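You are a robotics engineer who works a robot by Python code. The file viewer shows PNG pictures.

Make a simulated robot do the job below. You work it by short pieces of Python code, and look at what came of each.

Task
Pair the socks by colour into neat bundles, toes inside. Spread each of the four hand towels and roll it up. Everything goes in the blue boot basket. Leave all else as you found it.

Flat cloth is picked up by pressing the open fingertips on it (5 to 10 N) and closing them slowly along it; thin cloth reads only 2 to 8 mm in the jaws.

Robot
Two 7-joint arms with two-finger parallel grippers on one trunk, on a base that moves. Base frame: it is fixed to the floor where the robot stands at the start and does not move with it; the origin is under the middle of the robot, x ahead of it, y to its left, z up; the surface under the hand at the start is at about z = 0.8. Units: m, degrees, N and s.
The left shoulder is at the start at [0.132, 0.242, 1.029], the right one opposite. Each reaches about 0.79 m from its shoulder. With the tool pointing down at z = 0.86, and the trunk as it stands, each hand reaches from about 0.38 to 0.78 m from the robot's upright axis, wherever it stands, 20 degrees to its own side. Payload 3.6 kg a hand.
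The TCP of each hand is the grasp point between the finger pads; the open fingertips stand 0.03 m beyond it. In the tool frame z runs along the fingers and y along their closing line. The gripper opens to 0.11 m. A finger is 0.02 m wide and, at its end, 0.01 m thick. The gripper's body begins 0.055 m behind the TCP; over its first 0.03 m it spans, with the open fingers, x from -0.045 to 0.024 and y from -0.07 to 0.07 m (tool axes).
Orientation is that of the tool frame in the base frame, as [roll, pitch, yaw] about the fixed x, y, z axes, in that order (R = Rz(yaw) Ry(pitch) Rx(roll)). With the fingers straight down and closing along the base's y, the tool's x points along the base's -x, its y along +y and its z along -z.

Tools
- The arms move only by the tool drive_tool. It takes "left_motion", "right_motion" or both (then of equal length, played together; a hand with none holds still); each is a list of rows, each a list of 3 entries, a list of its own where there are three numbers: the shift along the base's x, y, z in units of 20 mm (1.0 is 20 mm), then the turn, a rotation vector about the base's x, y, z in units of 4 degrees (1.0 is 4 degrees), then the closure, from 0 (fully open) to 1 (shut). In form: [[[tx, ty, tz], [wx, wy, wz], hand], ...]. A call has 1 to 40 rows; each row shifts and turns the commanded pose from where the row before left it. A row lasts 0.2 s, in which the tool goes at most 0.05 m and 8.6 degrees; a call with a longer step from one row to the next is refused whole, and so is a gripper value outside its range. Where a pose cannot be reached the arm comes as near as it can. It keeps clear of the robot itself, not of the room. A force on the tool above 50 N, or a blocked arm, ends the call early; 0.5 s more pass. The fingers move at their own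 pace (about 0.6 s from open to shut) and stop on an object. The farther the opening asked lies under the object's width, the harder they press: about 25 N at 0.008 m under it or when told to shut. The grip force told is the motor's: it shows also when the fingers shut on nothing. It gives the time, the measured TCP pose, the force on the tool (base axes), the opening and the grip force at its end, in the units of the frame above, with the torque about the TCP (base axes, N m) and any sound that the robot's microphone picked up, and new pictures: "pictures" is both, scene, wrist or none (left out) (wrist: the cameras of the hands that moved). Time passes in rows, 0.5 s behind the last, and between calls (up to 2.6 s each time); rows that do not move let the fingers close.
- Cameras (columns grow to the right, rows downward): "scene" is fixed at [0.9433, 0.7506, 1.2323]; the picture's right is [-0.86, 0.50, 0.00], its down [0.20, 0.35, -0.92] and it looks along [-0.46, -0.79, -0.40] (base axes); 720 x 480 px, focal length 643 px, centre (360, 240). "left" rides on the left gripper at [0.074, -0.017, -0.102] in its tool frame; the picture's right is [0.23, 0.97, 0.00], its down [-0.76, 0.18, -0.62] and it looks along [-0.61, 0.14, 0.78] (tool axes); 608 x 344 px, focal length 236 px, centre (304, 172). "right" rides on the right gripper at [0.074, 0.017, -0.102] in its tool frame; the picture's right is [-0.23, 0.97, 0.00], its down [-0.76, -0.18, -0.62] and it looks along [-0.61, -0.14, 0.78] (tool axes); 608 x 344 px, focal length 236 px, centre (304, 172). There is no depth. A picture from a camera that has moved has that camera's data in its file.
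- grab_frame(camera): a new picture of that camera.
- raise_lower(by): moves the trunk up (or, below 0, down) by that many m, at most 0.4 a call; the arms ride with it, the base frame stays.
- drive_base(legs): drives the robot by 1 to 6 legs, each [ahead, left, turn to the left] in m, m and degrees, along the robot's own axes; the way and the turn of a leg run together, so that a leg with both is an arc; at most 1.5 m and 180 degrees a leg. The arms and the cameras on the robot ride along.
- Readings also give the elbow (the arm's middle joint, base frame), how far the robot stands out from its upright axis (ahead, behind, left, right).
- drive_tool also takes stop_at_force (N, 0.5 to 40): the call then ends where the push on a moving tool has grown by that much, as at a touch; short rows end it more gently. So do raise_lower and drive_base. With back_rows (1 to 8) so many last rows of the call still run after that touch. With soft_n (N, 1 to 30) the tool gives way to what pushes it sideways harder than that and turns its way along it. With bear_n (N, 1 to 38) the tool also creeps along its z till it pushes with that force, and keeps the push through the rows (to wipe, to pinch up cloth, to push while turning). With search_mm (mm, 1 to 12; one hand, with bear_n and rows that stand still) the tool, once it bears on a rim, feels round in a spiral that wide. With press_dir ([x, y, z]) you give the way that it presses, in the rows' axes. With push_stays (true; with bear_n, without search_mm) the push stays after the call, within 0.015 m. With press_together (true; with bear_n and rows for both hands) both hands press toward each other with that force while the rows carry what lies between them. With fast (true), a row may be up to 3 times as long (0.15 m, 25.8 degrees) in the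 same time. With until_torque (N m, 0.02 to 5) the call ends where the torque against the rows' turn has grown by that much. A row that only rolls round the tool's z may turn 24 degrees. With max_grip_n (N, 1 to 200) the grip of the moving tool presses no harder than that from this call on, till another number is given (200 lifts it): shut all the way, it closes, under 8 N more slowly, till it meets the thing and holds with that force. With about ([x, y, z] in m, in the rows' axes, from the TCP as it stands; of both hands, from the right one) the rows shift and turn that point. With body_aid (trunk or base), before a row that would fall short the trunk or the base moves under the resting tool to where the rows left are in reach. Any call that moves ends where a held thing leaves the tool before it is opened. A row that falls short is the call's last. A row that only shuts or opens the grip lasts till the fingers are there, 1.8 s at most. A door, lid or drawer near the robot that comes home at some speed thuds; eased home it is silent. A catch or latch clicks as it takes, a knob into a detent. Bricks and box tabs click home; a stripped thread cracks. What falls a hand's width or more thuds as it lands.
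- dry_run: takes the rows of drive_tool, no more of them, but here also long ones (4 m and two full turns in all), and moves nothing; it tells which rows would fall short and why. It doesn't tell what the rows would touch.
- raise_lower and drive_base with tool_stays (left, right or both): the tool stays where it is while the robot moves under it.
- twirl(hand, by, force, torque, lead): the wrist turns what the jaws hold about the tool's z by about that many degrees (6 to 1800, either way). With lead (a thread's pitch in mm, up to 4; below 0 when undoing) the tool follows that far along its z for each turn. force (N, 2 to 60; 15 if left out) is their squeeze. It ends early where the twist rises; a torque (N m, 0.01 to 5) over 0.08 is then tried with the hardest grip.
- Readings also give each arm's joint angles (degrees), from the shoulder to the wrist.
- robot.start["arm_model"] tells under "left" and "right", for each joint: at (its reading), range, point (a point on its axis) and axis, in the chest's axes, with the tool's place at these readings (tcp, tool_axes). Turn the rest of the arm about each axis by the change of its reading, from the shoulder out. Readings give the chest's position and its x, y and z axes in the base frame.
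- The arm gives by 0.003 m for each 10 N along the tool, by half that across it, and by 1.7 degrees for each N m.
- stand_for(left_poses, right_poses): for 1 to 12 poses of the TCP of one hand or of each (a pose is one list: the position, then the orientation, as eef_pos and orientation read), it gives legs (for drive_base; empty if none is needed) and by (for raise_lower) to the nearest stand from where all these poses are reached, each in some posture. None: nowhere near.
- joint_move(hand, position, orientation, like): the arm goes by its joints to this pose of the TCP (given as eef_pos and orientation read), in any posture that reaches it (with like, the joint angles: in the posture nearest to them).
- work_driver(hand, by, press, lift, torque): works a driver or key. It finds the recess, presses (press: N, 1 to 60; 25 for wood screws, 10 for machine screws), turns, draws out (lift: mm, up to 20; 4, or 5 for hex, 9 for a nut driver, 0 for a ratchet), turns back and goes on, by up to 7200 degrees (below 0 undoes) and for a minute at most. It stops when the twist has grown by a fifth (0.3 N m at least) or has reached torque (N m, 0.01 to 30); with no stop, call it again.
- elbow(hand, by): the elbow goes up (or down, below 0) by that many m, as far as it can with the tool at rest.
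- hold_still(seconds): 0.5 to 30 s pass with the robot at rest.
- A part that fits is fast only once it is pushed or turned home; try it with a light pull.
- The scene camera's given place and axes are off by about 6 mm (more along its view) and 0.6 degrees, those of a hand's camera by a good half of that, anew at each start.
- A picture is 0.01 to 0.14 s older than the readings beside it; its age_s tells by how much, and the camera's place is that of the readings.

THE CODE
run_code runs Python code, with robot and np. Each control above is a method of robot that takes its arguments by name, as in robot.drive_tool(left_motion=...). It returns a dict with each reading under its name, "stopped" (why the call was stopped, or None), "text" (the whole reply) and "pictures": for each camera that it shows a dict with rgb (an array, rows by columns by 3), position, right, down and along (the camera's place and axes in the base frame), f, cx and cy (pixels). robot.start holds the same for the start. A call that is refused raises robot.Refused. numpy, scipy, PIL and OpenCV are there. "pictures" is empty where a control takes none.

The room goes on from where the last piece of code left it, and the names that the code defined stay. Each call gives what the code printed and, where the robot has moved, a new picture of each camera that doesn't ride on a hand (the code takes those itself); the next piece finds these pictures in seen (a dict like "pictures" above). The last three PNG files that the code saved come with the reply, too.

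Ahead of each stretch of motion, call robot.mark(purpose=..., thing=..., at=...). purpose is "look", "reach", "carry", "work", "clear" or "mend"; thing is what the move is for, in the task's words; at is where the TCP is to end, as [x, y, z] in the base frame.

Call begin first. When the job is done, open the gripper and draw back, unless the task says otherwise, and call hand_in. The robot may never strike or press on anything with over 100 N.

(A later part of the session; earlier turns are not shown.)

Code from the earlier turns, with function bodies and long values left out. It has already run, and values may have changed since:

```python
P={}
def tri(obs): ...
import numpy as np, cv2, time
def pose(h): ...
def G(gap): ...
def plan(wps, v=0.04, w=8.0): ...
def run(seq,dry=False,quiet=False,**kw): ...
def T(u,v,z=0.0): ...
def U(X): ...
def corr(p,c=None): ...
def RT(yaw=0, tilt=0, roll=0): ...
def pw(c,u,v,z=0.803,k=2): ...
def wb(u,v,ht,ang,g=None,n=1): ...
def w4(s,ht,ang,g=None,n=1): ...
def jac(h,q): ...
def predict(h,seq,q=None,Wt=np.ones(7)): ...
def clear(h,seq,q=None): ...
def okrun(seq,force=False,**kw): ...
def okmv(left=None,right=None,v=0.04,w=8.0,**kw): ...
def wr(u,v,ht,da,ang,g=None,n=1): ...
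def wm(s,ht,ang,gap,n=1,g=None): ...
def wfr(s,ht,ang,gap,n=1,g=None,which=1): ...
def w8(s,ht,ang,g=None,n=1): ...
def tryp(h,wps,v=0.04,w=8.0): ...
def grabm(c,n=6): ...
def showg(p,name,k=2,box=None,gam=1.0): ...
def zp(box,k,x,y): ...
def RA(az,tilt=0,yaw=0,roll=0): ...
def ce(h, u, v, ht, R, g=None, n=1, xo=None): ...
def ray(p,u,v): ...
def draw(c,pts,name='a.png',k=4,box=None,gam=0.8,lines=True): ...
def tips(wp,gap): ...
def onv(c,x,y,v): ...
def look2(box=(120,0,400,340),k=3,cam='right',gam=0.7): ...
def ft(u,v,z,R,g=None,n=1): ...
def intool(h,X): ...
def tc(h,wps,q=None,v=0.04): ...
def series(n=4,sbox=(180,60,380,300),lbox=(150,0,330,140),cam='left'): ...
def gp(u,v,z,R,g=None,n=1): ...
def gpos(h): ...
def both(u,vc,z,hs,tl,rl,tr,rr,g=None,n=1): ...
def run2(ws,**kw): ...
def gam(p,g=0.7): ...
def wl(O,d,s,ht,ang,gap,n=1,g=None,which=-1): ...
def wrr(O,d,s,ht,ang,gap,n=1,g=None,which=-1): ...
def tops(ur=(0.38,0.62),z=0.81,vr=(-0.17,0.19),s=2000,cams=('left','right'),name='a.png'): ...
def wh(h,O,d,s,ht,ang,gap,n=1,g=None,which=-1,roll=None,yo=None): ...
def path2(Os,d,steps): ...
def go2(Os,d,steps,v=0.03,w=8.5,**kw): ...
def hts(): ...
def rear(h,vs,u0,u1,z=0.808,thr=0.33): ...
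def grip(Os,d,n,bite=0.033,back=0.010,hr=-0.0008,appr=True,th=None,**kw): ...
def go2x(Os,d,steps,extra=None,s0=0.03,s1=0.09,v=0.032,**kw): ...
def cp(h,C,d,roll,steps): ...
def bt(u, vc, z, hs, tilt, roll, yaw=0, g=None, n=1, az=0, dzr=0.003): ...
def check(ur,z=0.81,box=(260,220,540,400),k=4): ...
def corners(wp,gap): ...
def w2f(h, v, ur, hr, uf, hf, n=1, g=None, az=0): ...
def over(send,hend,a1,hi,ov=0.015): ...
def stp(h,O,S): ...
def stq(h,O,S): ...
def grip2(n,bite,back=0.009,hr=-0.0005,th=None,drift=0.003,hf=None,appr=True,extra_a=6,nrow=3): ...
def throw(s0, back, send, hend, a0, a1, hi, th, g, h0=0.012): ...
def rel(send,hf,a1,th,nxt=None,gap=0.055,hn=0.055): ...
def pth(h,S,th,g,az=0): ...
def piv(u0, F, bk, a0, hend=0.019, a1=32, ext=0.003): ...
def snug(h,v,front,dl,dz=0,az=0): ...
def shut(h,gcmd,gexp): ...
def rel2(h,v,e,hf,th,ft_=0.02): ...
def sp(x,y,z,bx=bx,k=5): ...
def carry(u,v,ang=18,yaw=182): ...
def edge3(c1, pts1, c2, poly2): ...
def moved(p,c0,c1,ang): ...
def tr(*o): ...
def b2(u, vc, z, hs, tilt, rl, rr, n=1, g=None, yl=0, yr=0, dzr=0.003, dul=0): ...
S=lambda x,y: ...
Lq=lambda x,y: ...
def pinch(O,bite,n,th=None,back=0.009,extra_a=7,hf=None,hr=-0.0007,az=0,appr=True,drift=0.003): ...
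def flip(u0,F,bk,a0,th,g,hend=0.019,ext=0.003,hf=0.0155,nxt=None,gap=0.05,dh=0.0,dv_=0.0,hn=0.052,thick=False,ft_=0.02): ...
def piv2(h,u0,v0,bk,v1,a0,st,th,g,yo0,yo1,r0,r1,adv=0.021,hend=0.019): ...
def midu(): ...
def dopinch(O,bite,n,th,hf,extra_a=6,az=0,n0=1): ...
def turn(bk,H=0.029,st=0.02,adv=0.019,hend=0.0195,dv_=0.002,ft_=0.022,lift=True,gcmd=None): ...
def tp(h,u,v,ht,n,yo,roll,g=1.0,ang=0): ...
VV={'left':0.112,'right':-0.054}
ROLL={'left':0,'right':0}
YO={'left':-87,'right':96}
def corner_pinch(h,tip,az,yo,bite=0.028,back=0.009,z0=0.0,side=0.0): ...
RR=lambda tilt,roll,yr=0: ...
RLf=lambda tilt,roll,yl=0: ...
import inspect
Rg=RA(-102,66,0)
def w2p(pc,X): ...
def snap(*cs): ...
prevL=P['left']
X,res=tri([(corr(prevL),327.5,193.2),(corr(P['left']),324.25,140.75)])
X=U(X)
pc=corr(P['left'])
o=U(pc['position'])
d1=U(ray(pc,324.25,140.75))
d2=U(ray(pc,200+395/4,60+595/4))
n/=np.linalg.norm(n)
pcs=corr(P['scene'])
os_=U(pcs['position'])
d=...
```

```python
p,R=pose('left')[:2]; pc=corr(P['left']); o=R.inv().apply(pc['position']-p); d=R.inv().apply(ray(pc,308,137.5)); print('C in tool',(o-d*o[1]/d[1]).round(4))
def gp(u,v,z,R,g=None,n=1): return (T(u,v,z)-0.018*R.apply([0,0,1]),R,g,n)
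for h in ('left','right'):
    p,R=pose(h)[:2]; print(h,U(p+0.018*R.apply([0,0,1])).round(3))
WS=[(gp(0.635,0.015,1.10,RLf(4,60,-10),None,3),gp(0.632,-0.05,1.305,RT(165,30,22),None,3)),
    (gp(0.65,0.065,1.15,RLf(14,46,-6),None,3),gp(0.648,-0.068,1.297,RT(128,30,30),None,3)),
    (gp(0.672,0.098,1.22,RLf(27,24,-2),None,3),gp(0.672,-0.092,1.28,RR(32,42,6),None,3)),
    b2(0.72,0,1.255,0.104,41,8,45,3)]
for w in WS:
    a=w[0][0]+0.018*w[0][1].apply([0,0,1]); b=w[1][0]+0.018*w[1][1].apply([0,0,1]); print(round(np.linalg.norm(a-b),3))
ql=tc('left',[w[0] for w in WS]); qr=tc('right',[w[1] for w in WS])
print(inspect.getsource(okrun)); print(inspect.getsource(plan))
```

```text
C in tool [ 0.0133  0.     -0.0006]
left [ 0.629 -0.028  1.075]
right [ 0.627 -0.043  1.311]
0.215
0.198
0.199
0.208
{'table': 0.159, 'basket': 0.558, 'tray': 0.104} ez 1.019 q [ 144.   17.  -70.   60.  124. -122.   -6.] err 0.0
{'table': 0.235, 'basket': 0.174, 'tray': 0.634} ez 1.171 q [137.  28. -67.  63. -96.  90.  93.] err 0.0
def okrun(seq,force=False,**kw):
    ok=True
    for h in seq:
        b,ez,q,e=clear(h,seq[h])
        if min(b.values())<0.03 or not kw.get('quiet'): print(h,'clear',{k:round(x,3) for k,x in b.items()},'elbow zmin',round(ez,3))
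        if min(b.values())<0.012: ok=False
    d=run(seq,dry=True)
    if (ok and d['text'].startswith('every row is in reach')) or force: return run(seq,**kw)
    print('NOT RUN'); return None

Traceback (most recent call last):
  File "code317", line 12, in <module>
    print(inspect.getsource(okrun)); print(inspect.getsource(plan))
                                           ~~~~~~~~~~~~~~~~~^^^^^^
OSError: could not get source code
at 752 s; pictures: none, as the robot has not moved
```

```python
robot.mark(purpose='work',thing='yellow towel: open it out between the hands',at=WS[-1][0][0].round(3).tolist())
r=run2(WS)
snap('left','right','scene')
showg(P['left'],'l.png',2,None,0.8); showg(P['right'],'r.png',2,None,0.8)
```

```text
left clear {'table': np.float64(0.155), 'basket': np.float64(0.551), 'tray': np.float64(0.101)} elbow zmin 1.015
right clear {'table': np.float64(0.235), 'basket': np.float64(0.174), 'tray': np.float64(0.634)} elbow zmin 1.171
DRY 18 every row is in reach
t=756.4 stopped=None
 left: [0.6847, 0.2116, 1.2684] [138.7, 5.9, 93.3] F=[-0.2, -0.4, -1.2] gap=0.0029 gf=25.2 q=[144.5, 17.2, -69.9, 60.1, 123.9, -121.8, -6.4]
 right: [0.7204, -0.0088, 1.2666] [-129.3, 32.0, -47.9] F=[0.1, -0.9, -0.4] gap=0.0025 gf=25.5 q=[136.9, 27.8, -67.5, 63.0, -95.3, 90.1, 92.4]
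 left joints allow a turn about the tool's z of: [180.0, -200.0] | right joints allow a turn about the tool's z of: [80.0, -260.0]
at 757 s; pictures: scene, l.png, r.png
```

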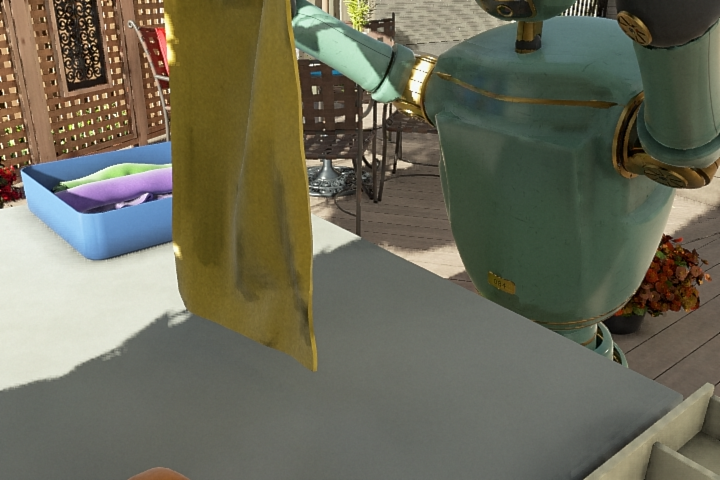

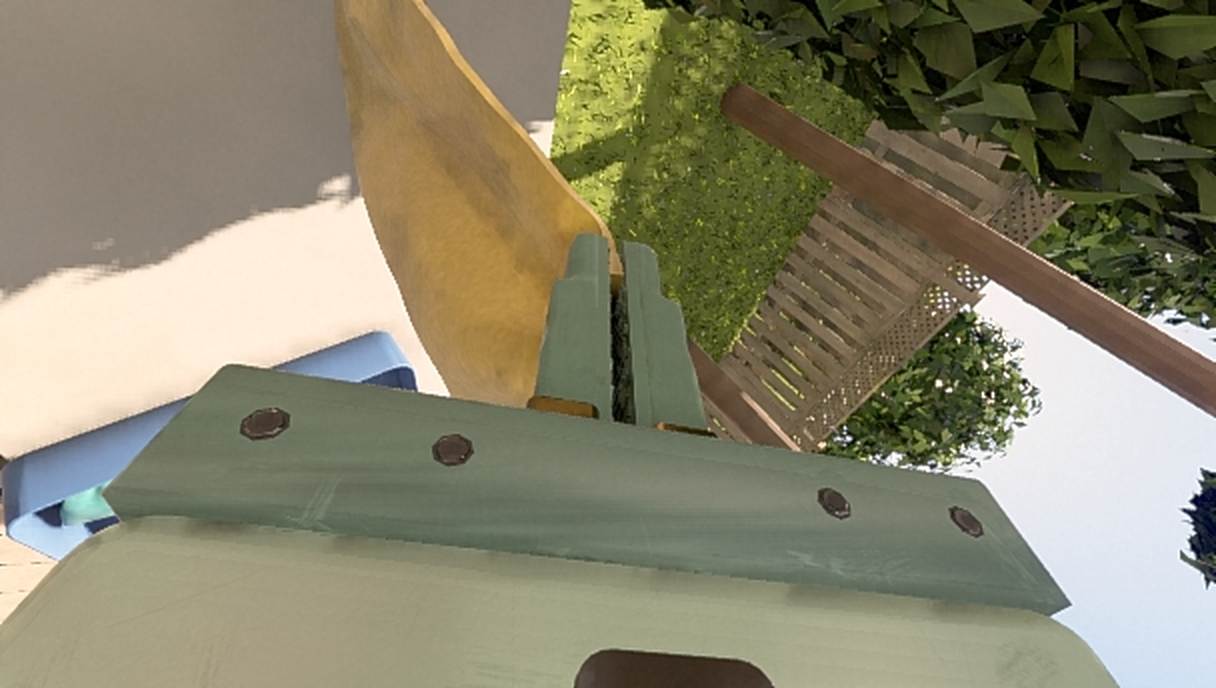

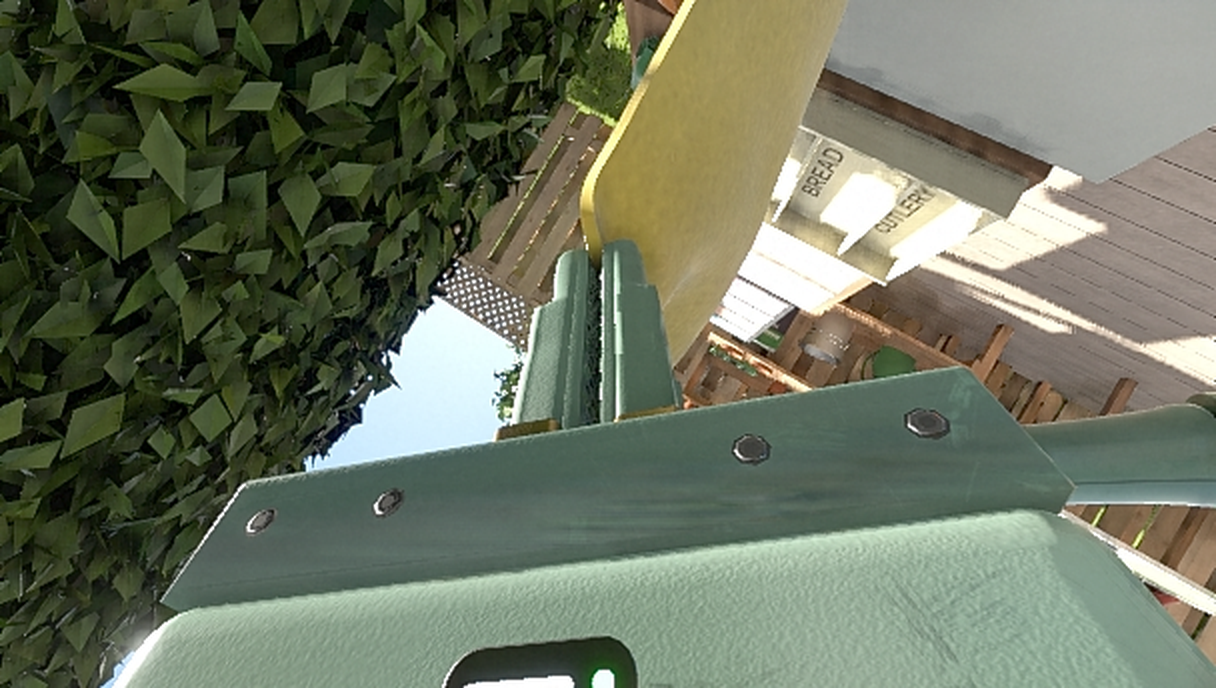

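```python
WS=[b2(0.79,0,1.24,0.108,51,7,45,2),b2(0.838,0,1.222,0.109,56,6,45,3),b2(0.818,0,1.17,0.110,52,6,45,3),b2(0.742,0,1.086,0.111,40,5,43,3),b2(0.652,0,1.0,0.111,27,4,37,3)]
robot.mark(purpose='work',thing='yellow towel: spread it on the table',at=WS[-1][0][0].round(3).tolist())
r=run2(WS)
snap('left','right','scene')
showg(P['left'],'l.png',2,None,0.8); showg(P['right'],'r.png',2,None,0.8)
```

```text
left clear {'table': np.float64(0.214), 'basket': np.float64(0.524), 'tray': np.float64(0.17)} elbow zmin 1.108
right clear {'table': np.float64(0.187), 'basket': np.float64(0.111), 'tray': np.float64(0.626)} elbow zmin 1.053
DRY 15 every row is in reach
t=760.9 stopped=None
 left: [0.6199, 0.2077, 1.0162] [152.6, 3.9, 96.6] F=[0.0, -0.4, -0.7] gap=0.0029 gf=24.8 q=[126.2, 36.4, -81.9, 108.5, 120.4, -110.5, 17.5]
 right: [0.6563, -0.0243, 1.0168] [-147.4, 32.3, -63.0] F=[0.0, -0.9, 0.0] gap=0.0025 gf=24.7 q=[110.9, 47.2, -69.3, 109.8, -107.0, 78.1, 123.6]
 left joints allow a turn about the tool's z of: [220.0, -180.0] | right joints allow a turn about the tool's z of: [50.0, -290.0]
at 761 s; pictures: scene, l.png, r.png
```

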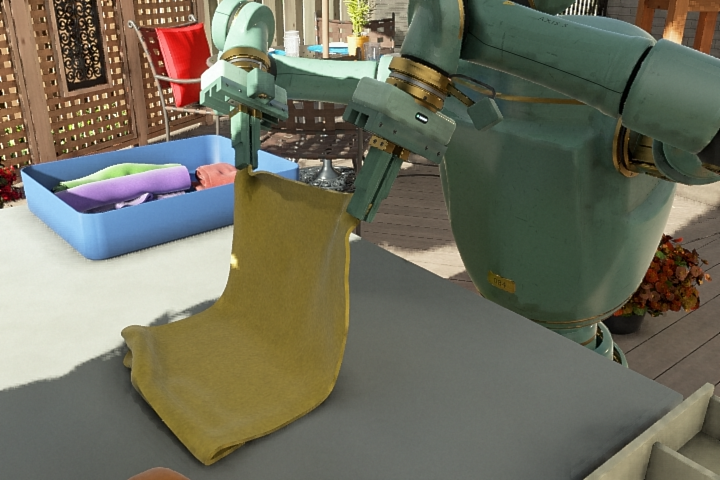

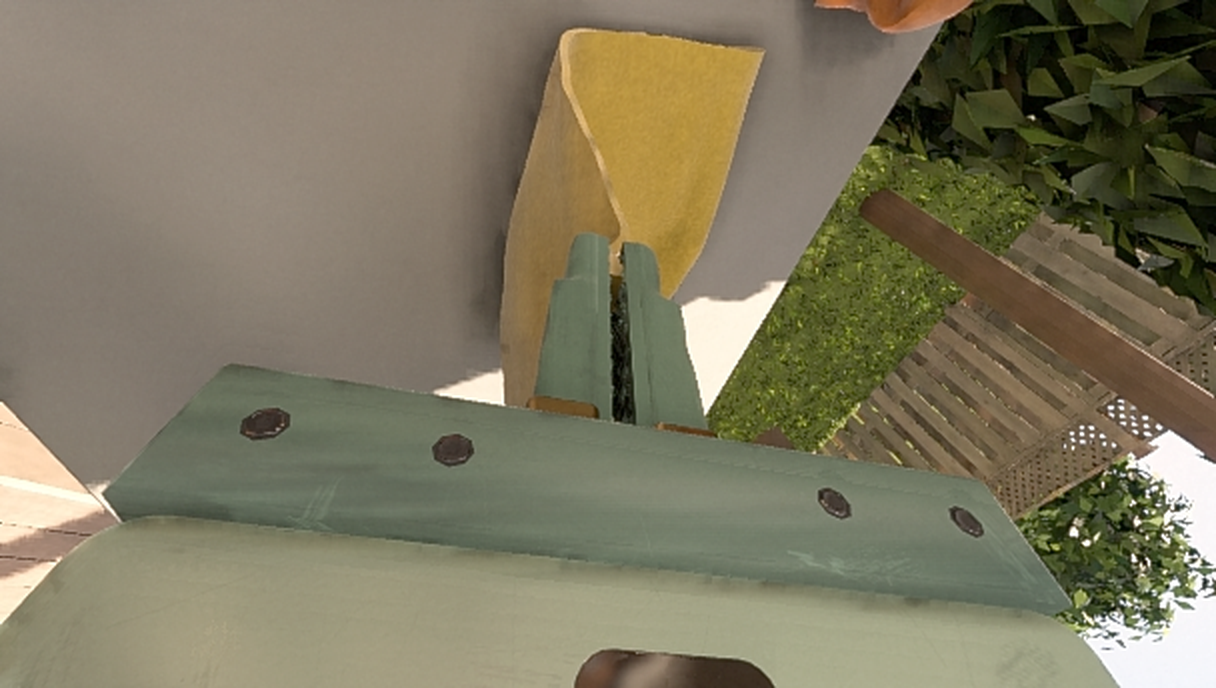

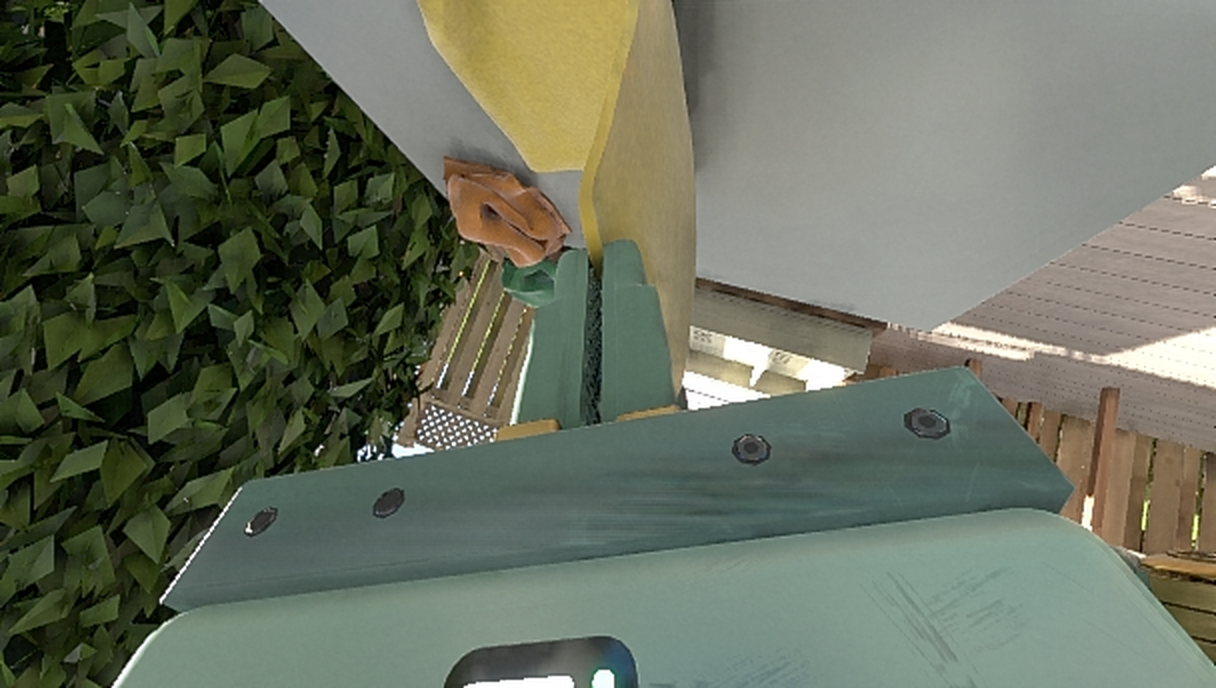

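```python
showg(P['scene'],'s.png',5,(100,280,360,480),0.7); showg(P['left'],'l.png',6,(240,0,400,160),0.7)
for x,y in ((208,464),(127,330),(131,380),(125,365),(325,400),(215,305)): print((x,y),pw('scene',x,y,0.803,k=1).round(3))
for x,y in ((765,50),(570,30),(678,290)): print((x,y),pw('left',x,y,0.806).round(3))
for x,y in ((530,170),(428,35)): print((x,y),pw('right',x,y,0.806).round(3))
```

```text
(208, 464) [0.86  0.152 0.803]
(127, 330) [ 0.831 -0.129  0.803]
(131, 380) [ 0.867 -0.021  0.803]
(125, 365) [ 0.862 -0.054  0.803]
(325, 400) [0.719 0.143 0.803]
(215, 305) [ 0.713 -0.118  0.803]
(765, 50) [0.873 0.147 0.806]
(570, 30) [0.721 0.139 0.806]
(678, 290) [ 0.88  -0.067  0.806]
(530, 170) [0.868 0.185 0.806]
(428, 35) [0.89  0.02  0.806]
at 761 s; pictures: s.png, l.png
```

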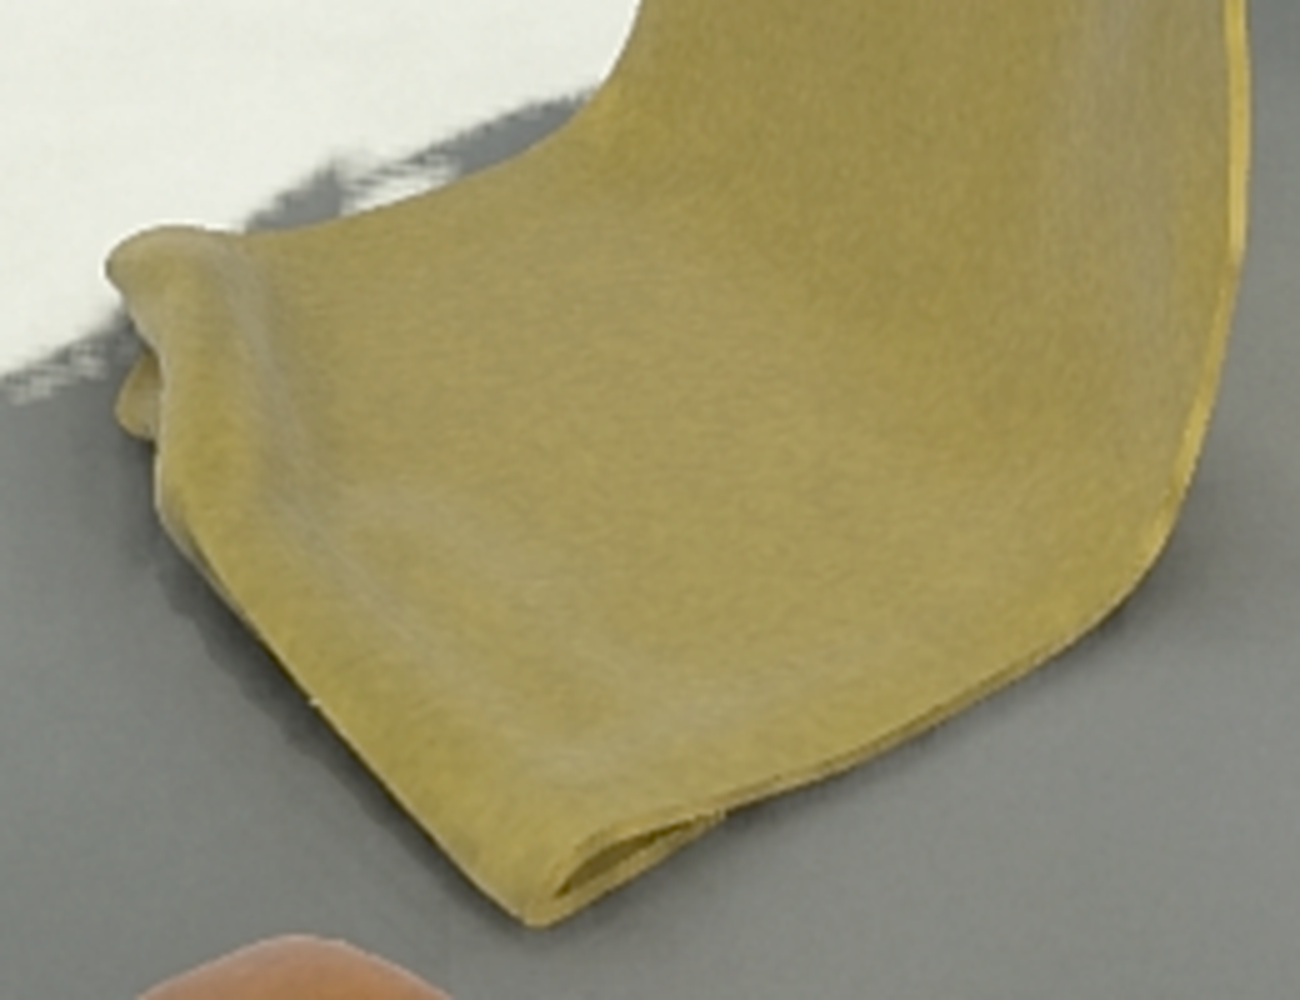

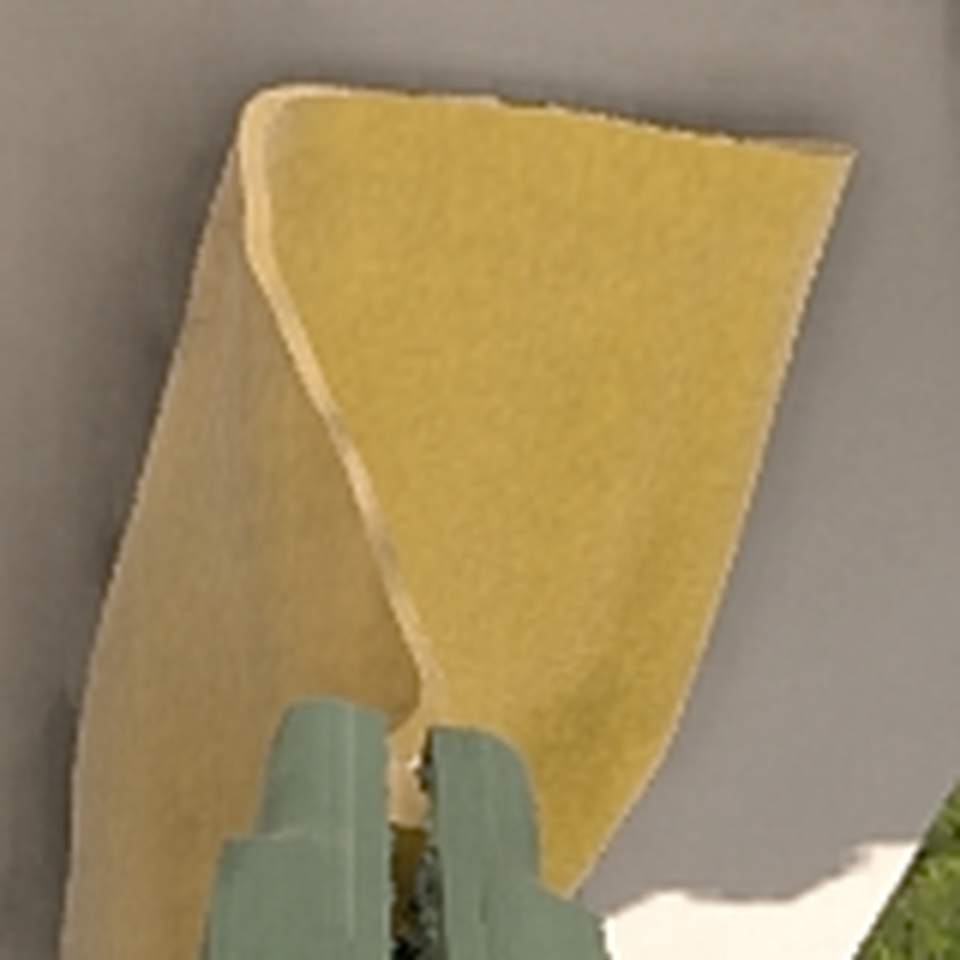

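```python
print(onv('scene',315,372,0.13),onv('scene',315,372,0.12))
for (u,z,tl,rr) in ((0.85,1.235,66,40),(0.86,1.235,70,38),(0.87,1.23,72,36)):
    WS=[b2(0.742,0,1.10,0.111,42,5,40,3),b2(0.80,0,1.19,0.111,56,6,40,3),b2(u,0,z,0.110,tl,6,rr,3)]
    print(u,z,tl); ql=tc('left',[w[0] for w in WS]); qr=tc('right',[w[1] for w in WS])
    d=run(plan({'left':[w[0] for w in WS],'right':[w[1] for w in WS]},0.04,8.0),dry=True)
```

```text
[0.722 0.13  0.833] [0.715 0.12  0.824]
0.85 1.235 66
{'table': 0.218, 'basket': 0.536, 'tray': 0.177} ez 1.117 q [130.  16. -67.  59.  79. -85. -27.] err 0.0
{'table': 0.189, 'basket': 0.112, 'tray': 0.634} ez 1.055 q [ 127.   19.  -62.   47. -103.   66.   75.] err 0.0
DRY 10 every row is in reach
0.86 1.235 70
{'table': 0.218, 'basket': 0.536, 'tray': 0.177} ez 1.117 q [129.  17. -67.  61.  73. -80. -27.] err 0.0
{'table': 0.189, 'basket': 0.112, 'tray': 0.634} ez 1.055 q [ 126.   19.  -62.   49. -105.   61.   77.] err 0.0
DRY 10 every row is in reach
0.87 1.23 72
{'table': 0.218, 'basket': 0.536, 'tray': 0.177} ez 1.117 q [127.  17. -68.  61.  70. -77. -28.] err 0.0
{'table': 0.189, 'basket': 0.112, 'tray': 0.634} ez 1.055 q [ 125.   19.  -62.   49. -107.   58.   78.] err 0.0
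DRY 10 every row is in reach
at 762 s; pictures: scene
```

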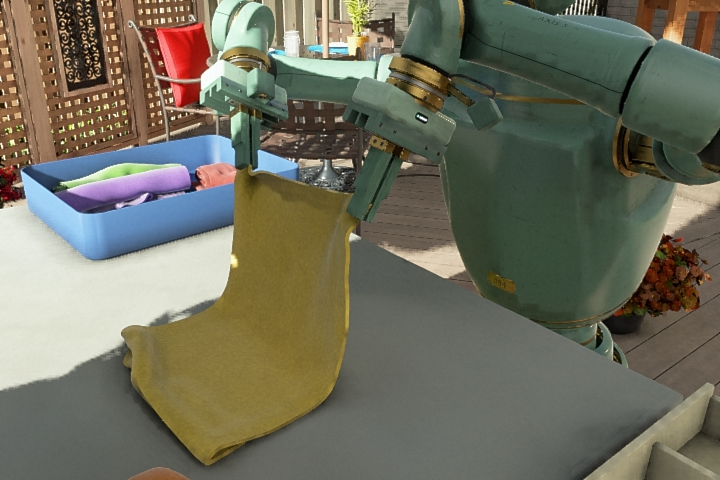

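```python
WS=[b2(0.735,0,1.10,0.111,42,5,38,3),b2(0.805,0,1.20,0.111,58,6,38,3),b2(0.845,0,1.25,0.110,68,6,37,3),b2(0.875,0,1.252,0.110,73,6,36,3)]
robot.mark(purpose='mend',thing='yellow towel: lift the tucked-under end free',at=WS[-1][0][0].round(3).tolist())
r=run2(WS)
snap('left','scene')
showg(P['left'],'l.png',2,None,0.8)
```

```text
left clear {'table': np.float64(0.219), 'basket': np.float64(0.536), 'tray': np.float64(0.178)} elbow zmin 1.117
right clear {'table': np.float64(0.19), 'basket': np.float64(0.113), 'tray': np.float64(0.634)} elbow zmin 1.056
DRY 13 every row is in reach
t=764.7 stopped=None
 left: [0.8313, 0.2382, 1.2582] [107.5, 1.6, 93.0] F=[-0.3, -0.5, -1.2] gap=0.0029 gf=24.9 q=[130.8, 14.1, -68.5, 53.7, 72.0, -74.8, -31.8]
 right: [0.8694, 0.0092, 1.2587] [-104.1, 10.1, -46.3] F=[0.2, -1.7, -0.5] gap=0.0025 gf=24.7 q=[127.7, 14.9, -60.6, 40.8, -105.7, 60.1, 72.0]
 left joints allow a turn about the tool's z of: [140.0, -210.0] | right joints allow a turn about the tool's z of: [100.0, -240.0]
at 765 s; pictures: scene, l.png
```

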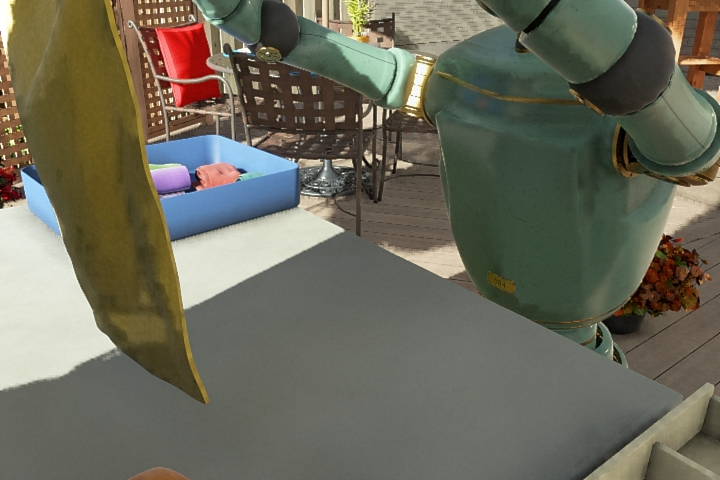

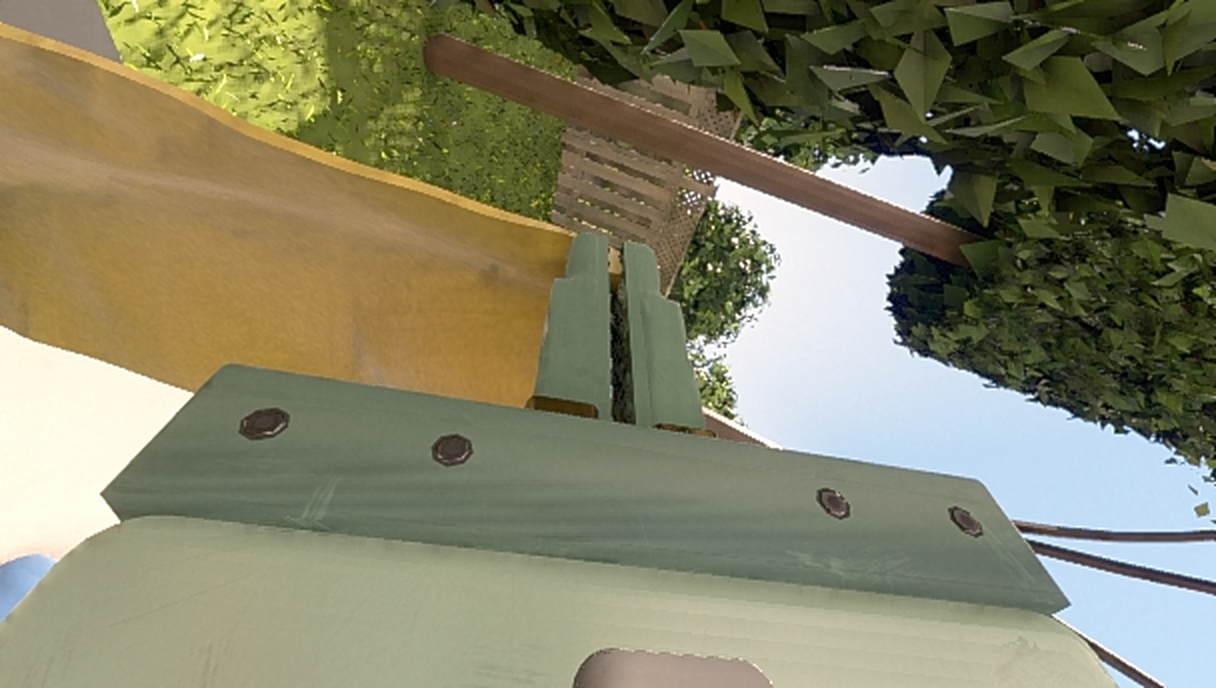

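```python
snap('scene'); showg(P['scene'],'s.png',3,(0,100,360,480),0.8)
for v in (0.10,0.12,0.14): print(onv('scene',207,404,v))
for v in (-0.10,-0.12): print(onv('scene',97,325,v))
print(pw('scene',207,404,0.80,k=1),pw('scene',97,325,0.80,k=1))
```

```text
[0.833 0.1   0.827]
[0.841 0.12  0.843]
[0.85  0.14  0.859]
[ 0.873 -0.1    0.839]
[ 0.868 -0.12   0.828]
[0.81880378 0.06704624 0.8       ] [ 0.85523955 -0.17025941  0.8       ]
at 767 s; pictures: s.png
```

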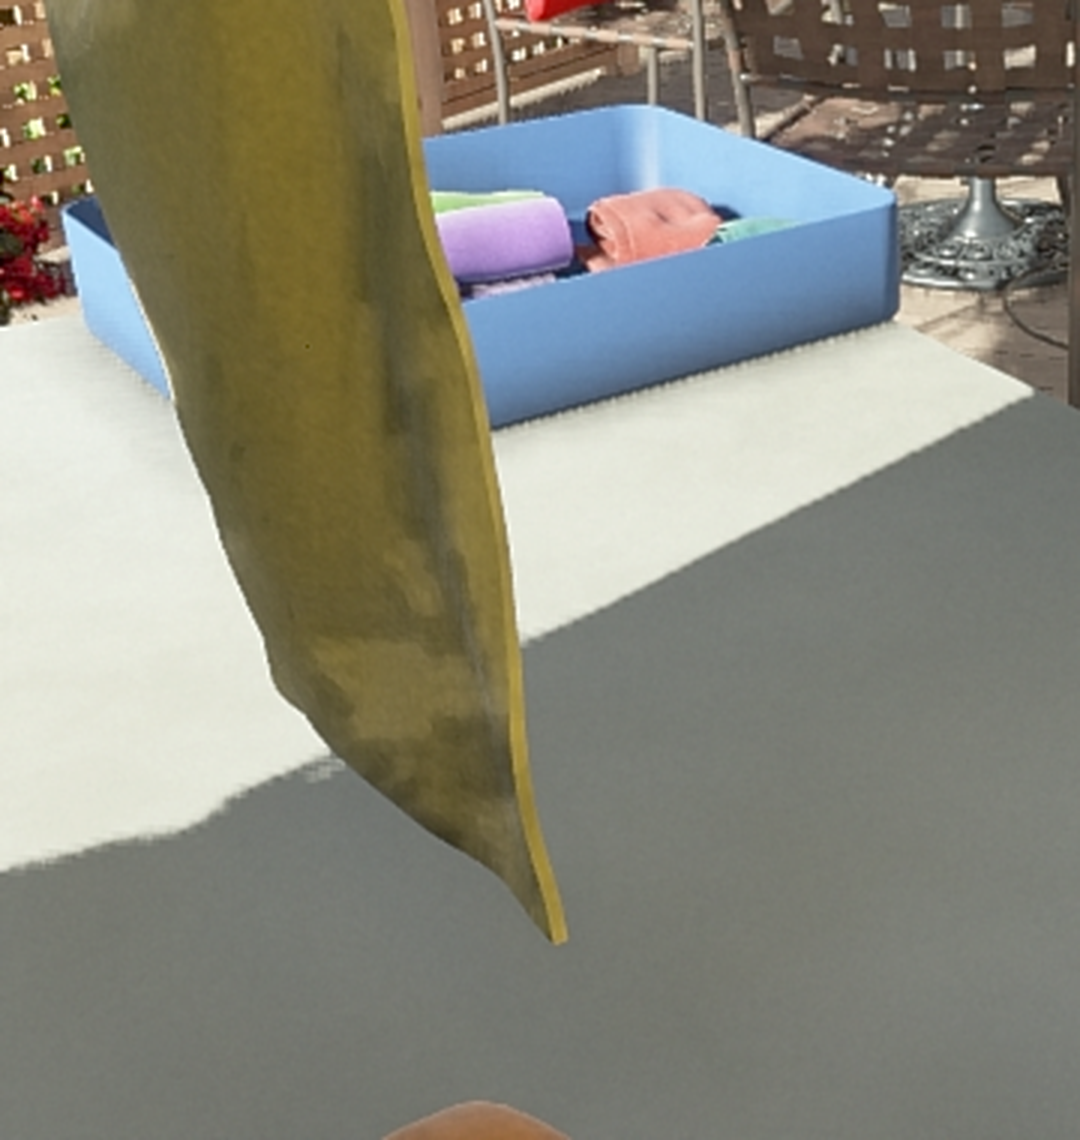

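```python
WS=[b2(0.915,0,1.24,0.110,78,6,33,4),b2(0.918,0,1.228,0.110,78,6,33,3),b2(0.895,0,1.214,0.110,74,6,34,3),b2(0.83,0,1.195,0.111,62,6,37,5),b2(0.775,0,1.15,0.111,50,5,39,4)]
robot.mark(purpose='work',thing='yellow towel: spread it on the table',at=WS[-1][0][0].round(3).tolist())
r=run2(WS)
snap('left','scene')
showg(P['scene'],'s.png',3,(0,100,360,480),0.8)
```

```text
left clear {'table': np.float64(0.219), 'basket': np.float64(0.579), 'tray': np.float64(0.194)} elbow zmin 1.129
right clear {'table': np.float64(0.21), 'basket': np.float64(0.137), 'tray': np.float64(0.626)} elbow zmin 1.099
DRY 19 every row is in reach
t=771.7 stopped=None
 left: [0.7364, 0.226, 1.1609] [129.5, 3.3, 94.9] F=[0.3, -0.2, -1.1] gap=0.0029 gf=24.7 q=[129.0, 25.8, -72.0, 81.5, 98.5, -104.0, -5.6]
 right: [0.7735, -0.0062, 1.162] [-122.8, 23.5, -49.6] F=[0.2, -1.2, -0.4] gap=0.0025 gf=24.9 q=[121.2, 33.1, -65.5, 78.3, -107.8, 73.6, 99.2]
 left joints allow a turn about the tool's z of: [160.0, -180.0] | right joints allow a turn about the tool's z of: [100.0, -270.0]
at 772 s; pictures: scene, s.png
```

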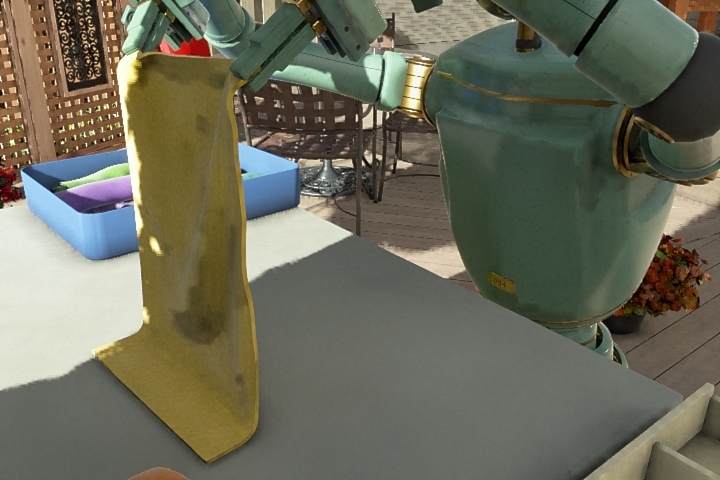

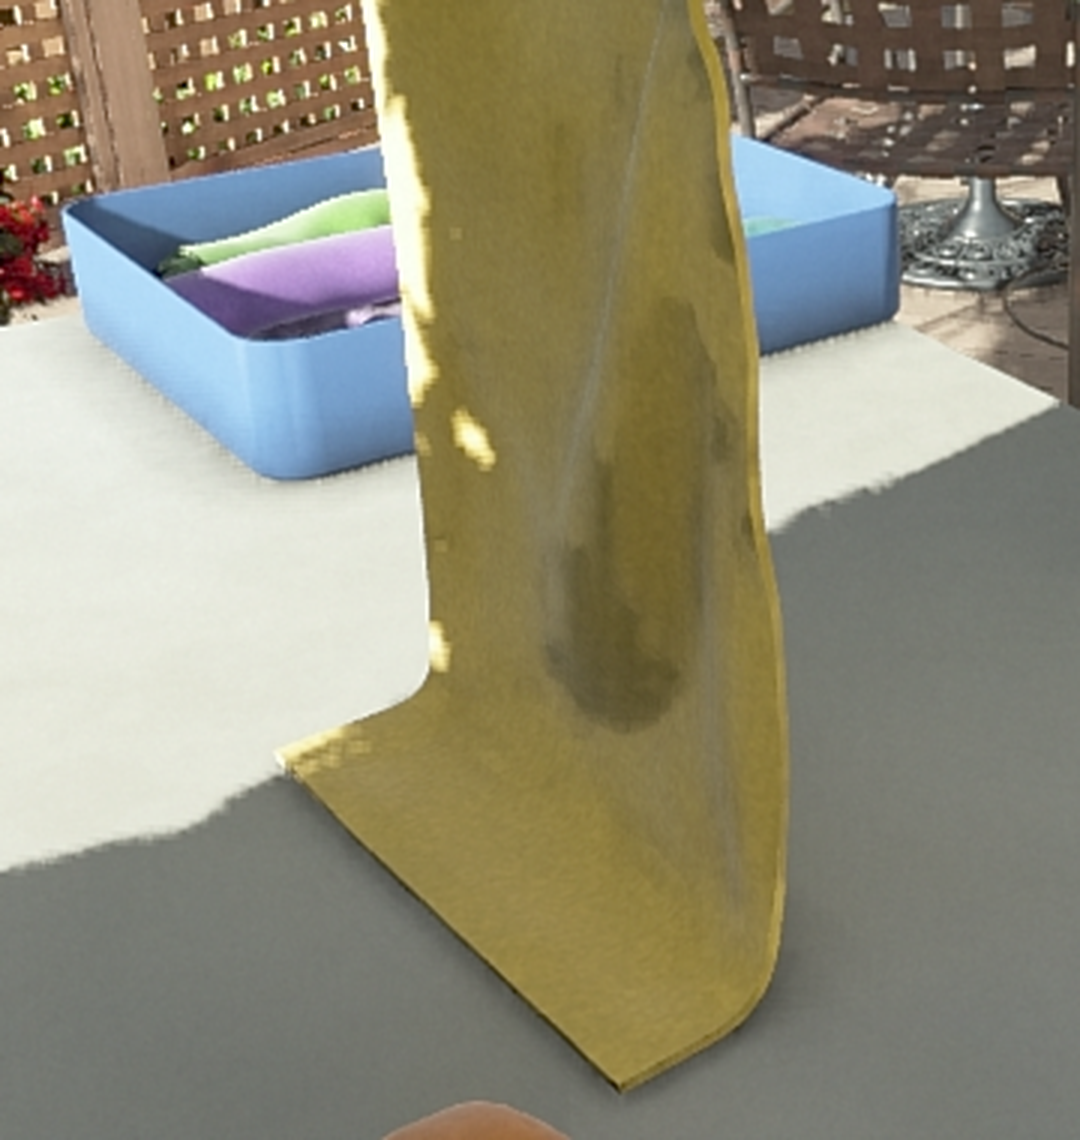

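```python
print(pw('scene',207.5,462,0.803,k=1),pw('scene',92,352,0.803,k=1),pw('scene',250,438,0.803,k=1))
print(ROLL,YO,VV)
```

```text
[0.85960612 0.14967039 0.803     ] [ 0.88231826 -0.10552569  0.803     ] [0.81180451 0.14561649 0.803     ]
{'left': 0, 'right': 0} {'left': -87, 'right': 99} {'left': 0.112, 'right': -0.054}
at 772 s; pictures: none, as the robot has not moved
```

```python
WS=[b2(0.715,0.002,1.09,0.111,38,5,39,2),b2(0.63,0.004,1.0,0.112,26,4,35,3),b2(0.51,0.005,0.878,0.112,8,4,22,4,yl=-2,yr=3),b2(0.459,0.005,0.829,0.112,0,4,10,3,yl=-3,yr=5)]
robot.mark(purpose='work',thing='yellow towel: spread it on the table',at=WS[-1][0][0].round(3).tolist())
r=run2(WS)
snap('left','right','scene')
showg(P['scene'],'s.png',3,(60,200,560,480),0.8); tops((0.38,0.92),0.804,(-0.2,0.2),1400)
```

```text
left clear {'table': np.float64(0.176), 'basket': np.float64(0.467), 'tray': np.float64(0.12)} elbow zmin 1.042
right clear {'table': np.float64(0.166), 'basket': np.float64(0.091), 'tray': np.float64(0.497)} elbow zmin 1.026
DRY 15 every row is in reach
t=775.7 stopped=None
 left: [0.435, 0.1851, 0.848] [179.9, 4.3, 95.7] F=[0.0, -0.3, -0.3] gap=0.0029 gf=25.2 q=[113.7, 43.3, -92.6, 138.0, 124.0, -100.6, 33.1]
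 right: [0.4703, -0.0407, 0.8507] [179.7, 9.9, -76.5] F=[-0.3, 0.3, 0.4] gap=0.0027 gf=25.0 q=[109.0, 39.9, -87.7, 135.5, -117.6, 98.1, 150.4]
 left joints allow a turn about the tool's z of: [240.0, -180.0] | right joints allow a turn about the tool's z of: [50.0, -330.0]
at 776 s; pictures: scene, s.png, a.png
```

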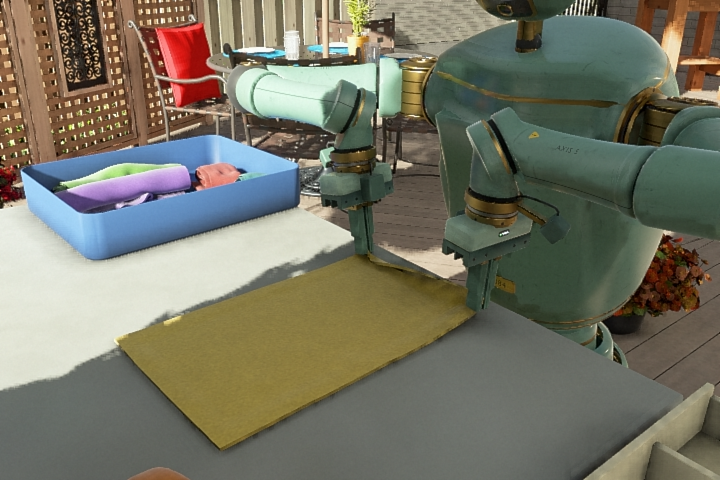

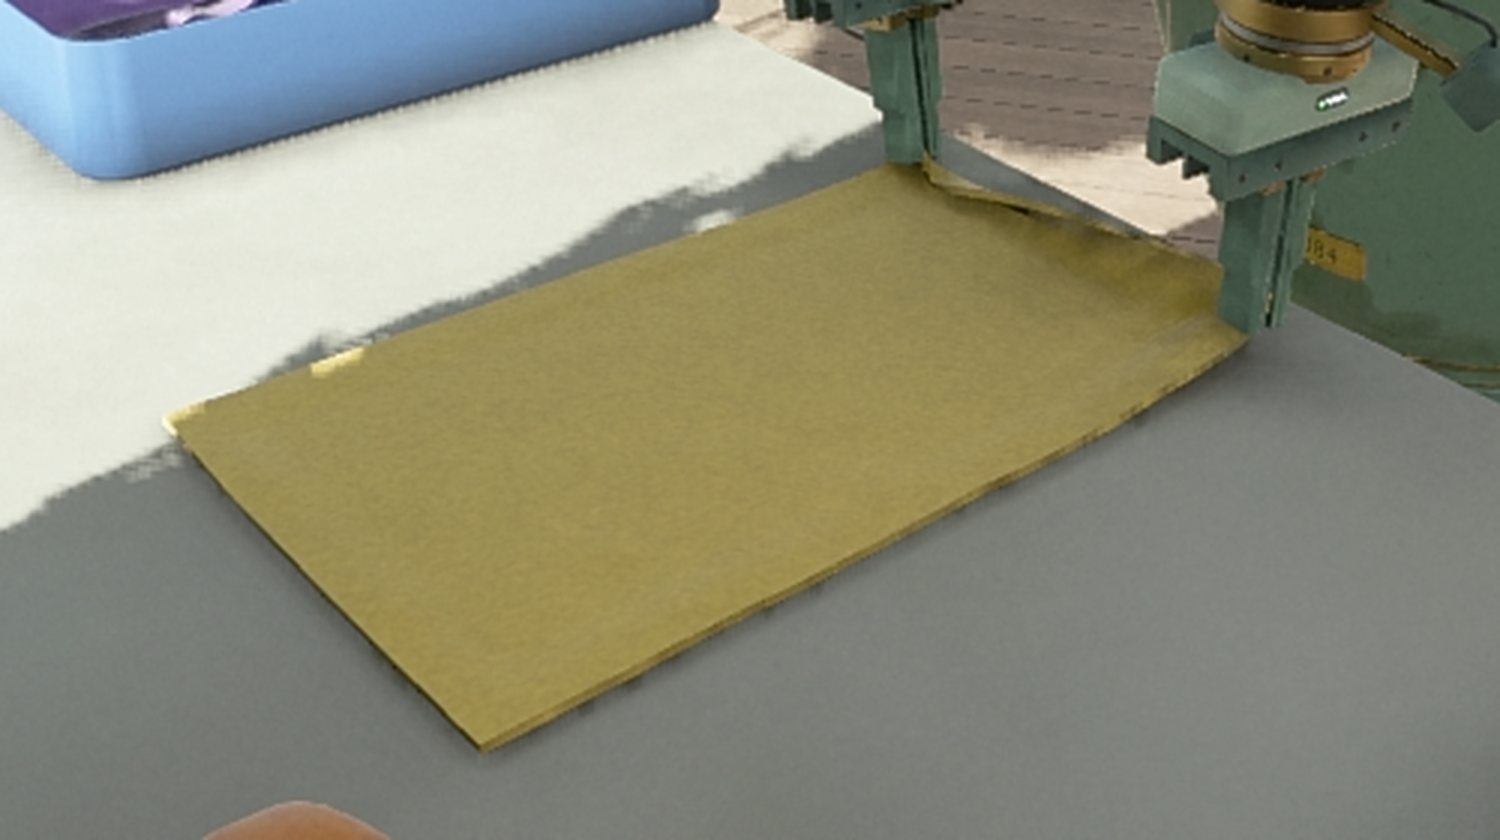

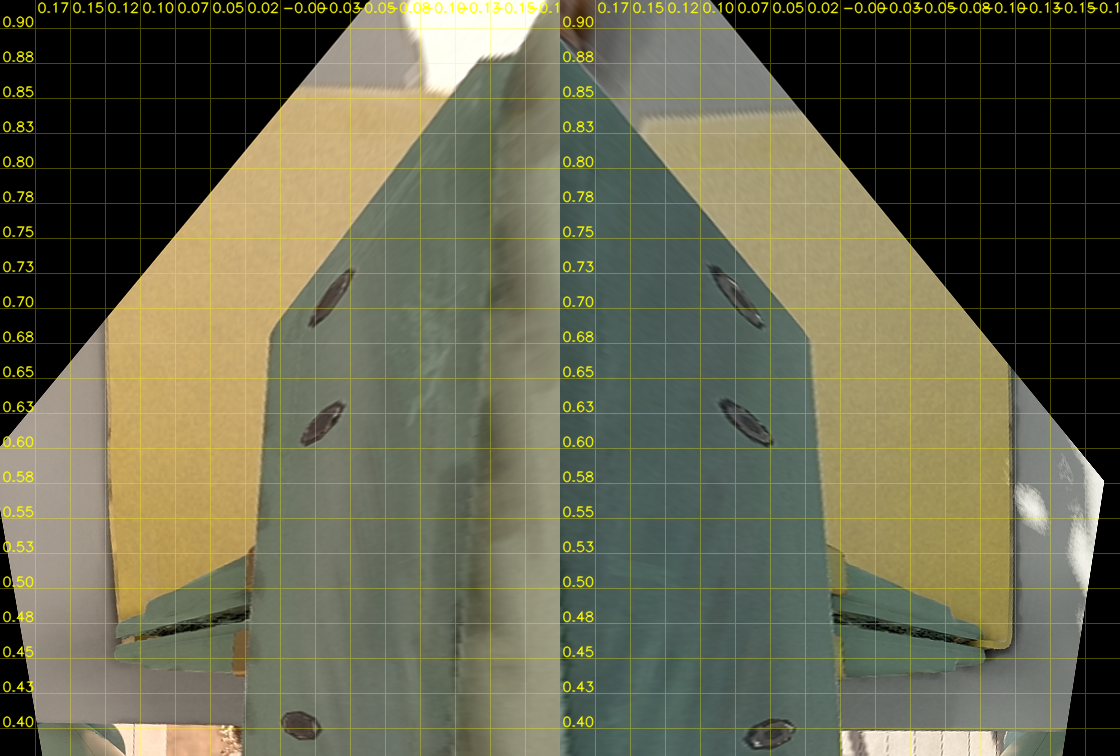

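```python
for nm,(x,y) in {'FL':(484,745),'L1':(800,590),'L2':(1100,432),'FR':(165,420),'R1':(500,302),'R2':(860,175)}.items(): print(nm,pw('scene',x/3+60,y/3+200,0.804,k=1).round(4))
print(midu())
showg(P['scene'],'s.png',8,(340,230,500,330),0.7); tops((0.42,0.72),0.804,(-0.16,0.18),2400)
```

```text
FL [0.8412 0.1422 0.804 ]
L1 [0.7149 0.141  0.804 ]
L2 [0.5575 0.1337 0.804 ]
FR [ 0.8518 -0.1132  0.804 ]
R1 [ 0.6959 -0.1173  0.804 ]
R2 [ 0.4815 -0.1232  0.804 ]
{'left': (np.float64(0.45772650896991757), np.float64(0.11572180494081548), np.float64(0.11780488194666625), 0.0029), 'right': (np.float64(0.4583289690871244), np.float64(-0.10544332186199118), np.float64(1.1574118849255677), 0.0027)}
at 776 s; pictures: s.png, a.png
```

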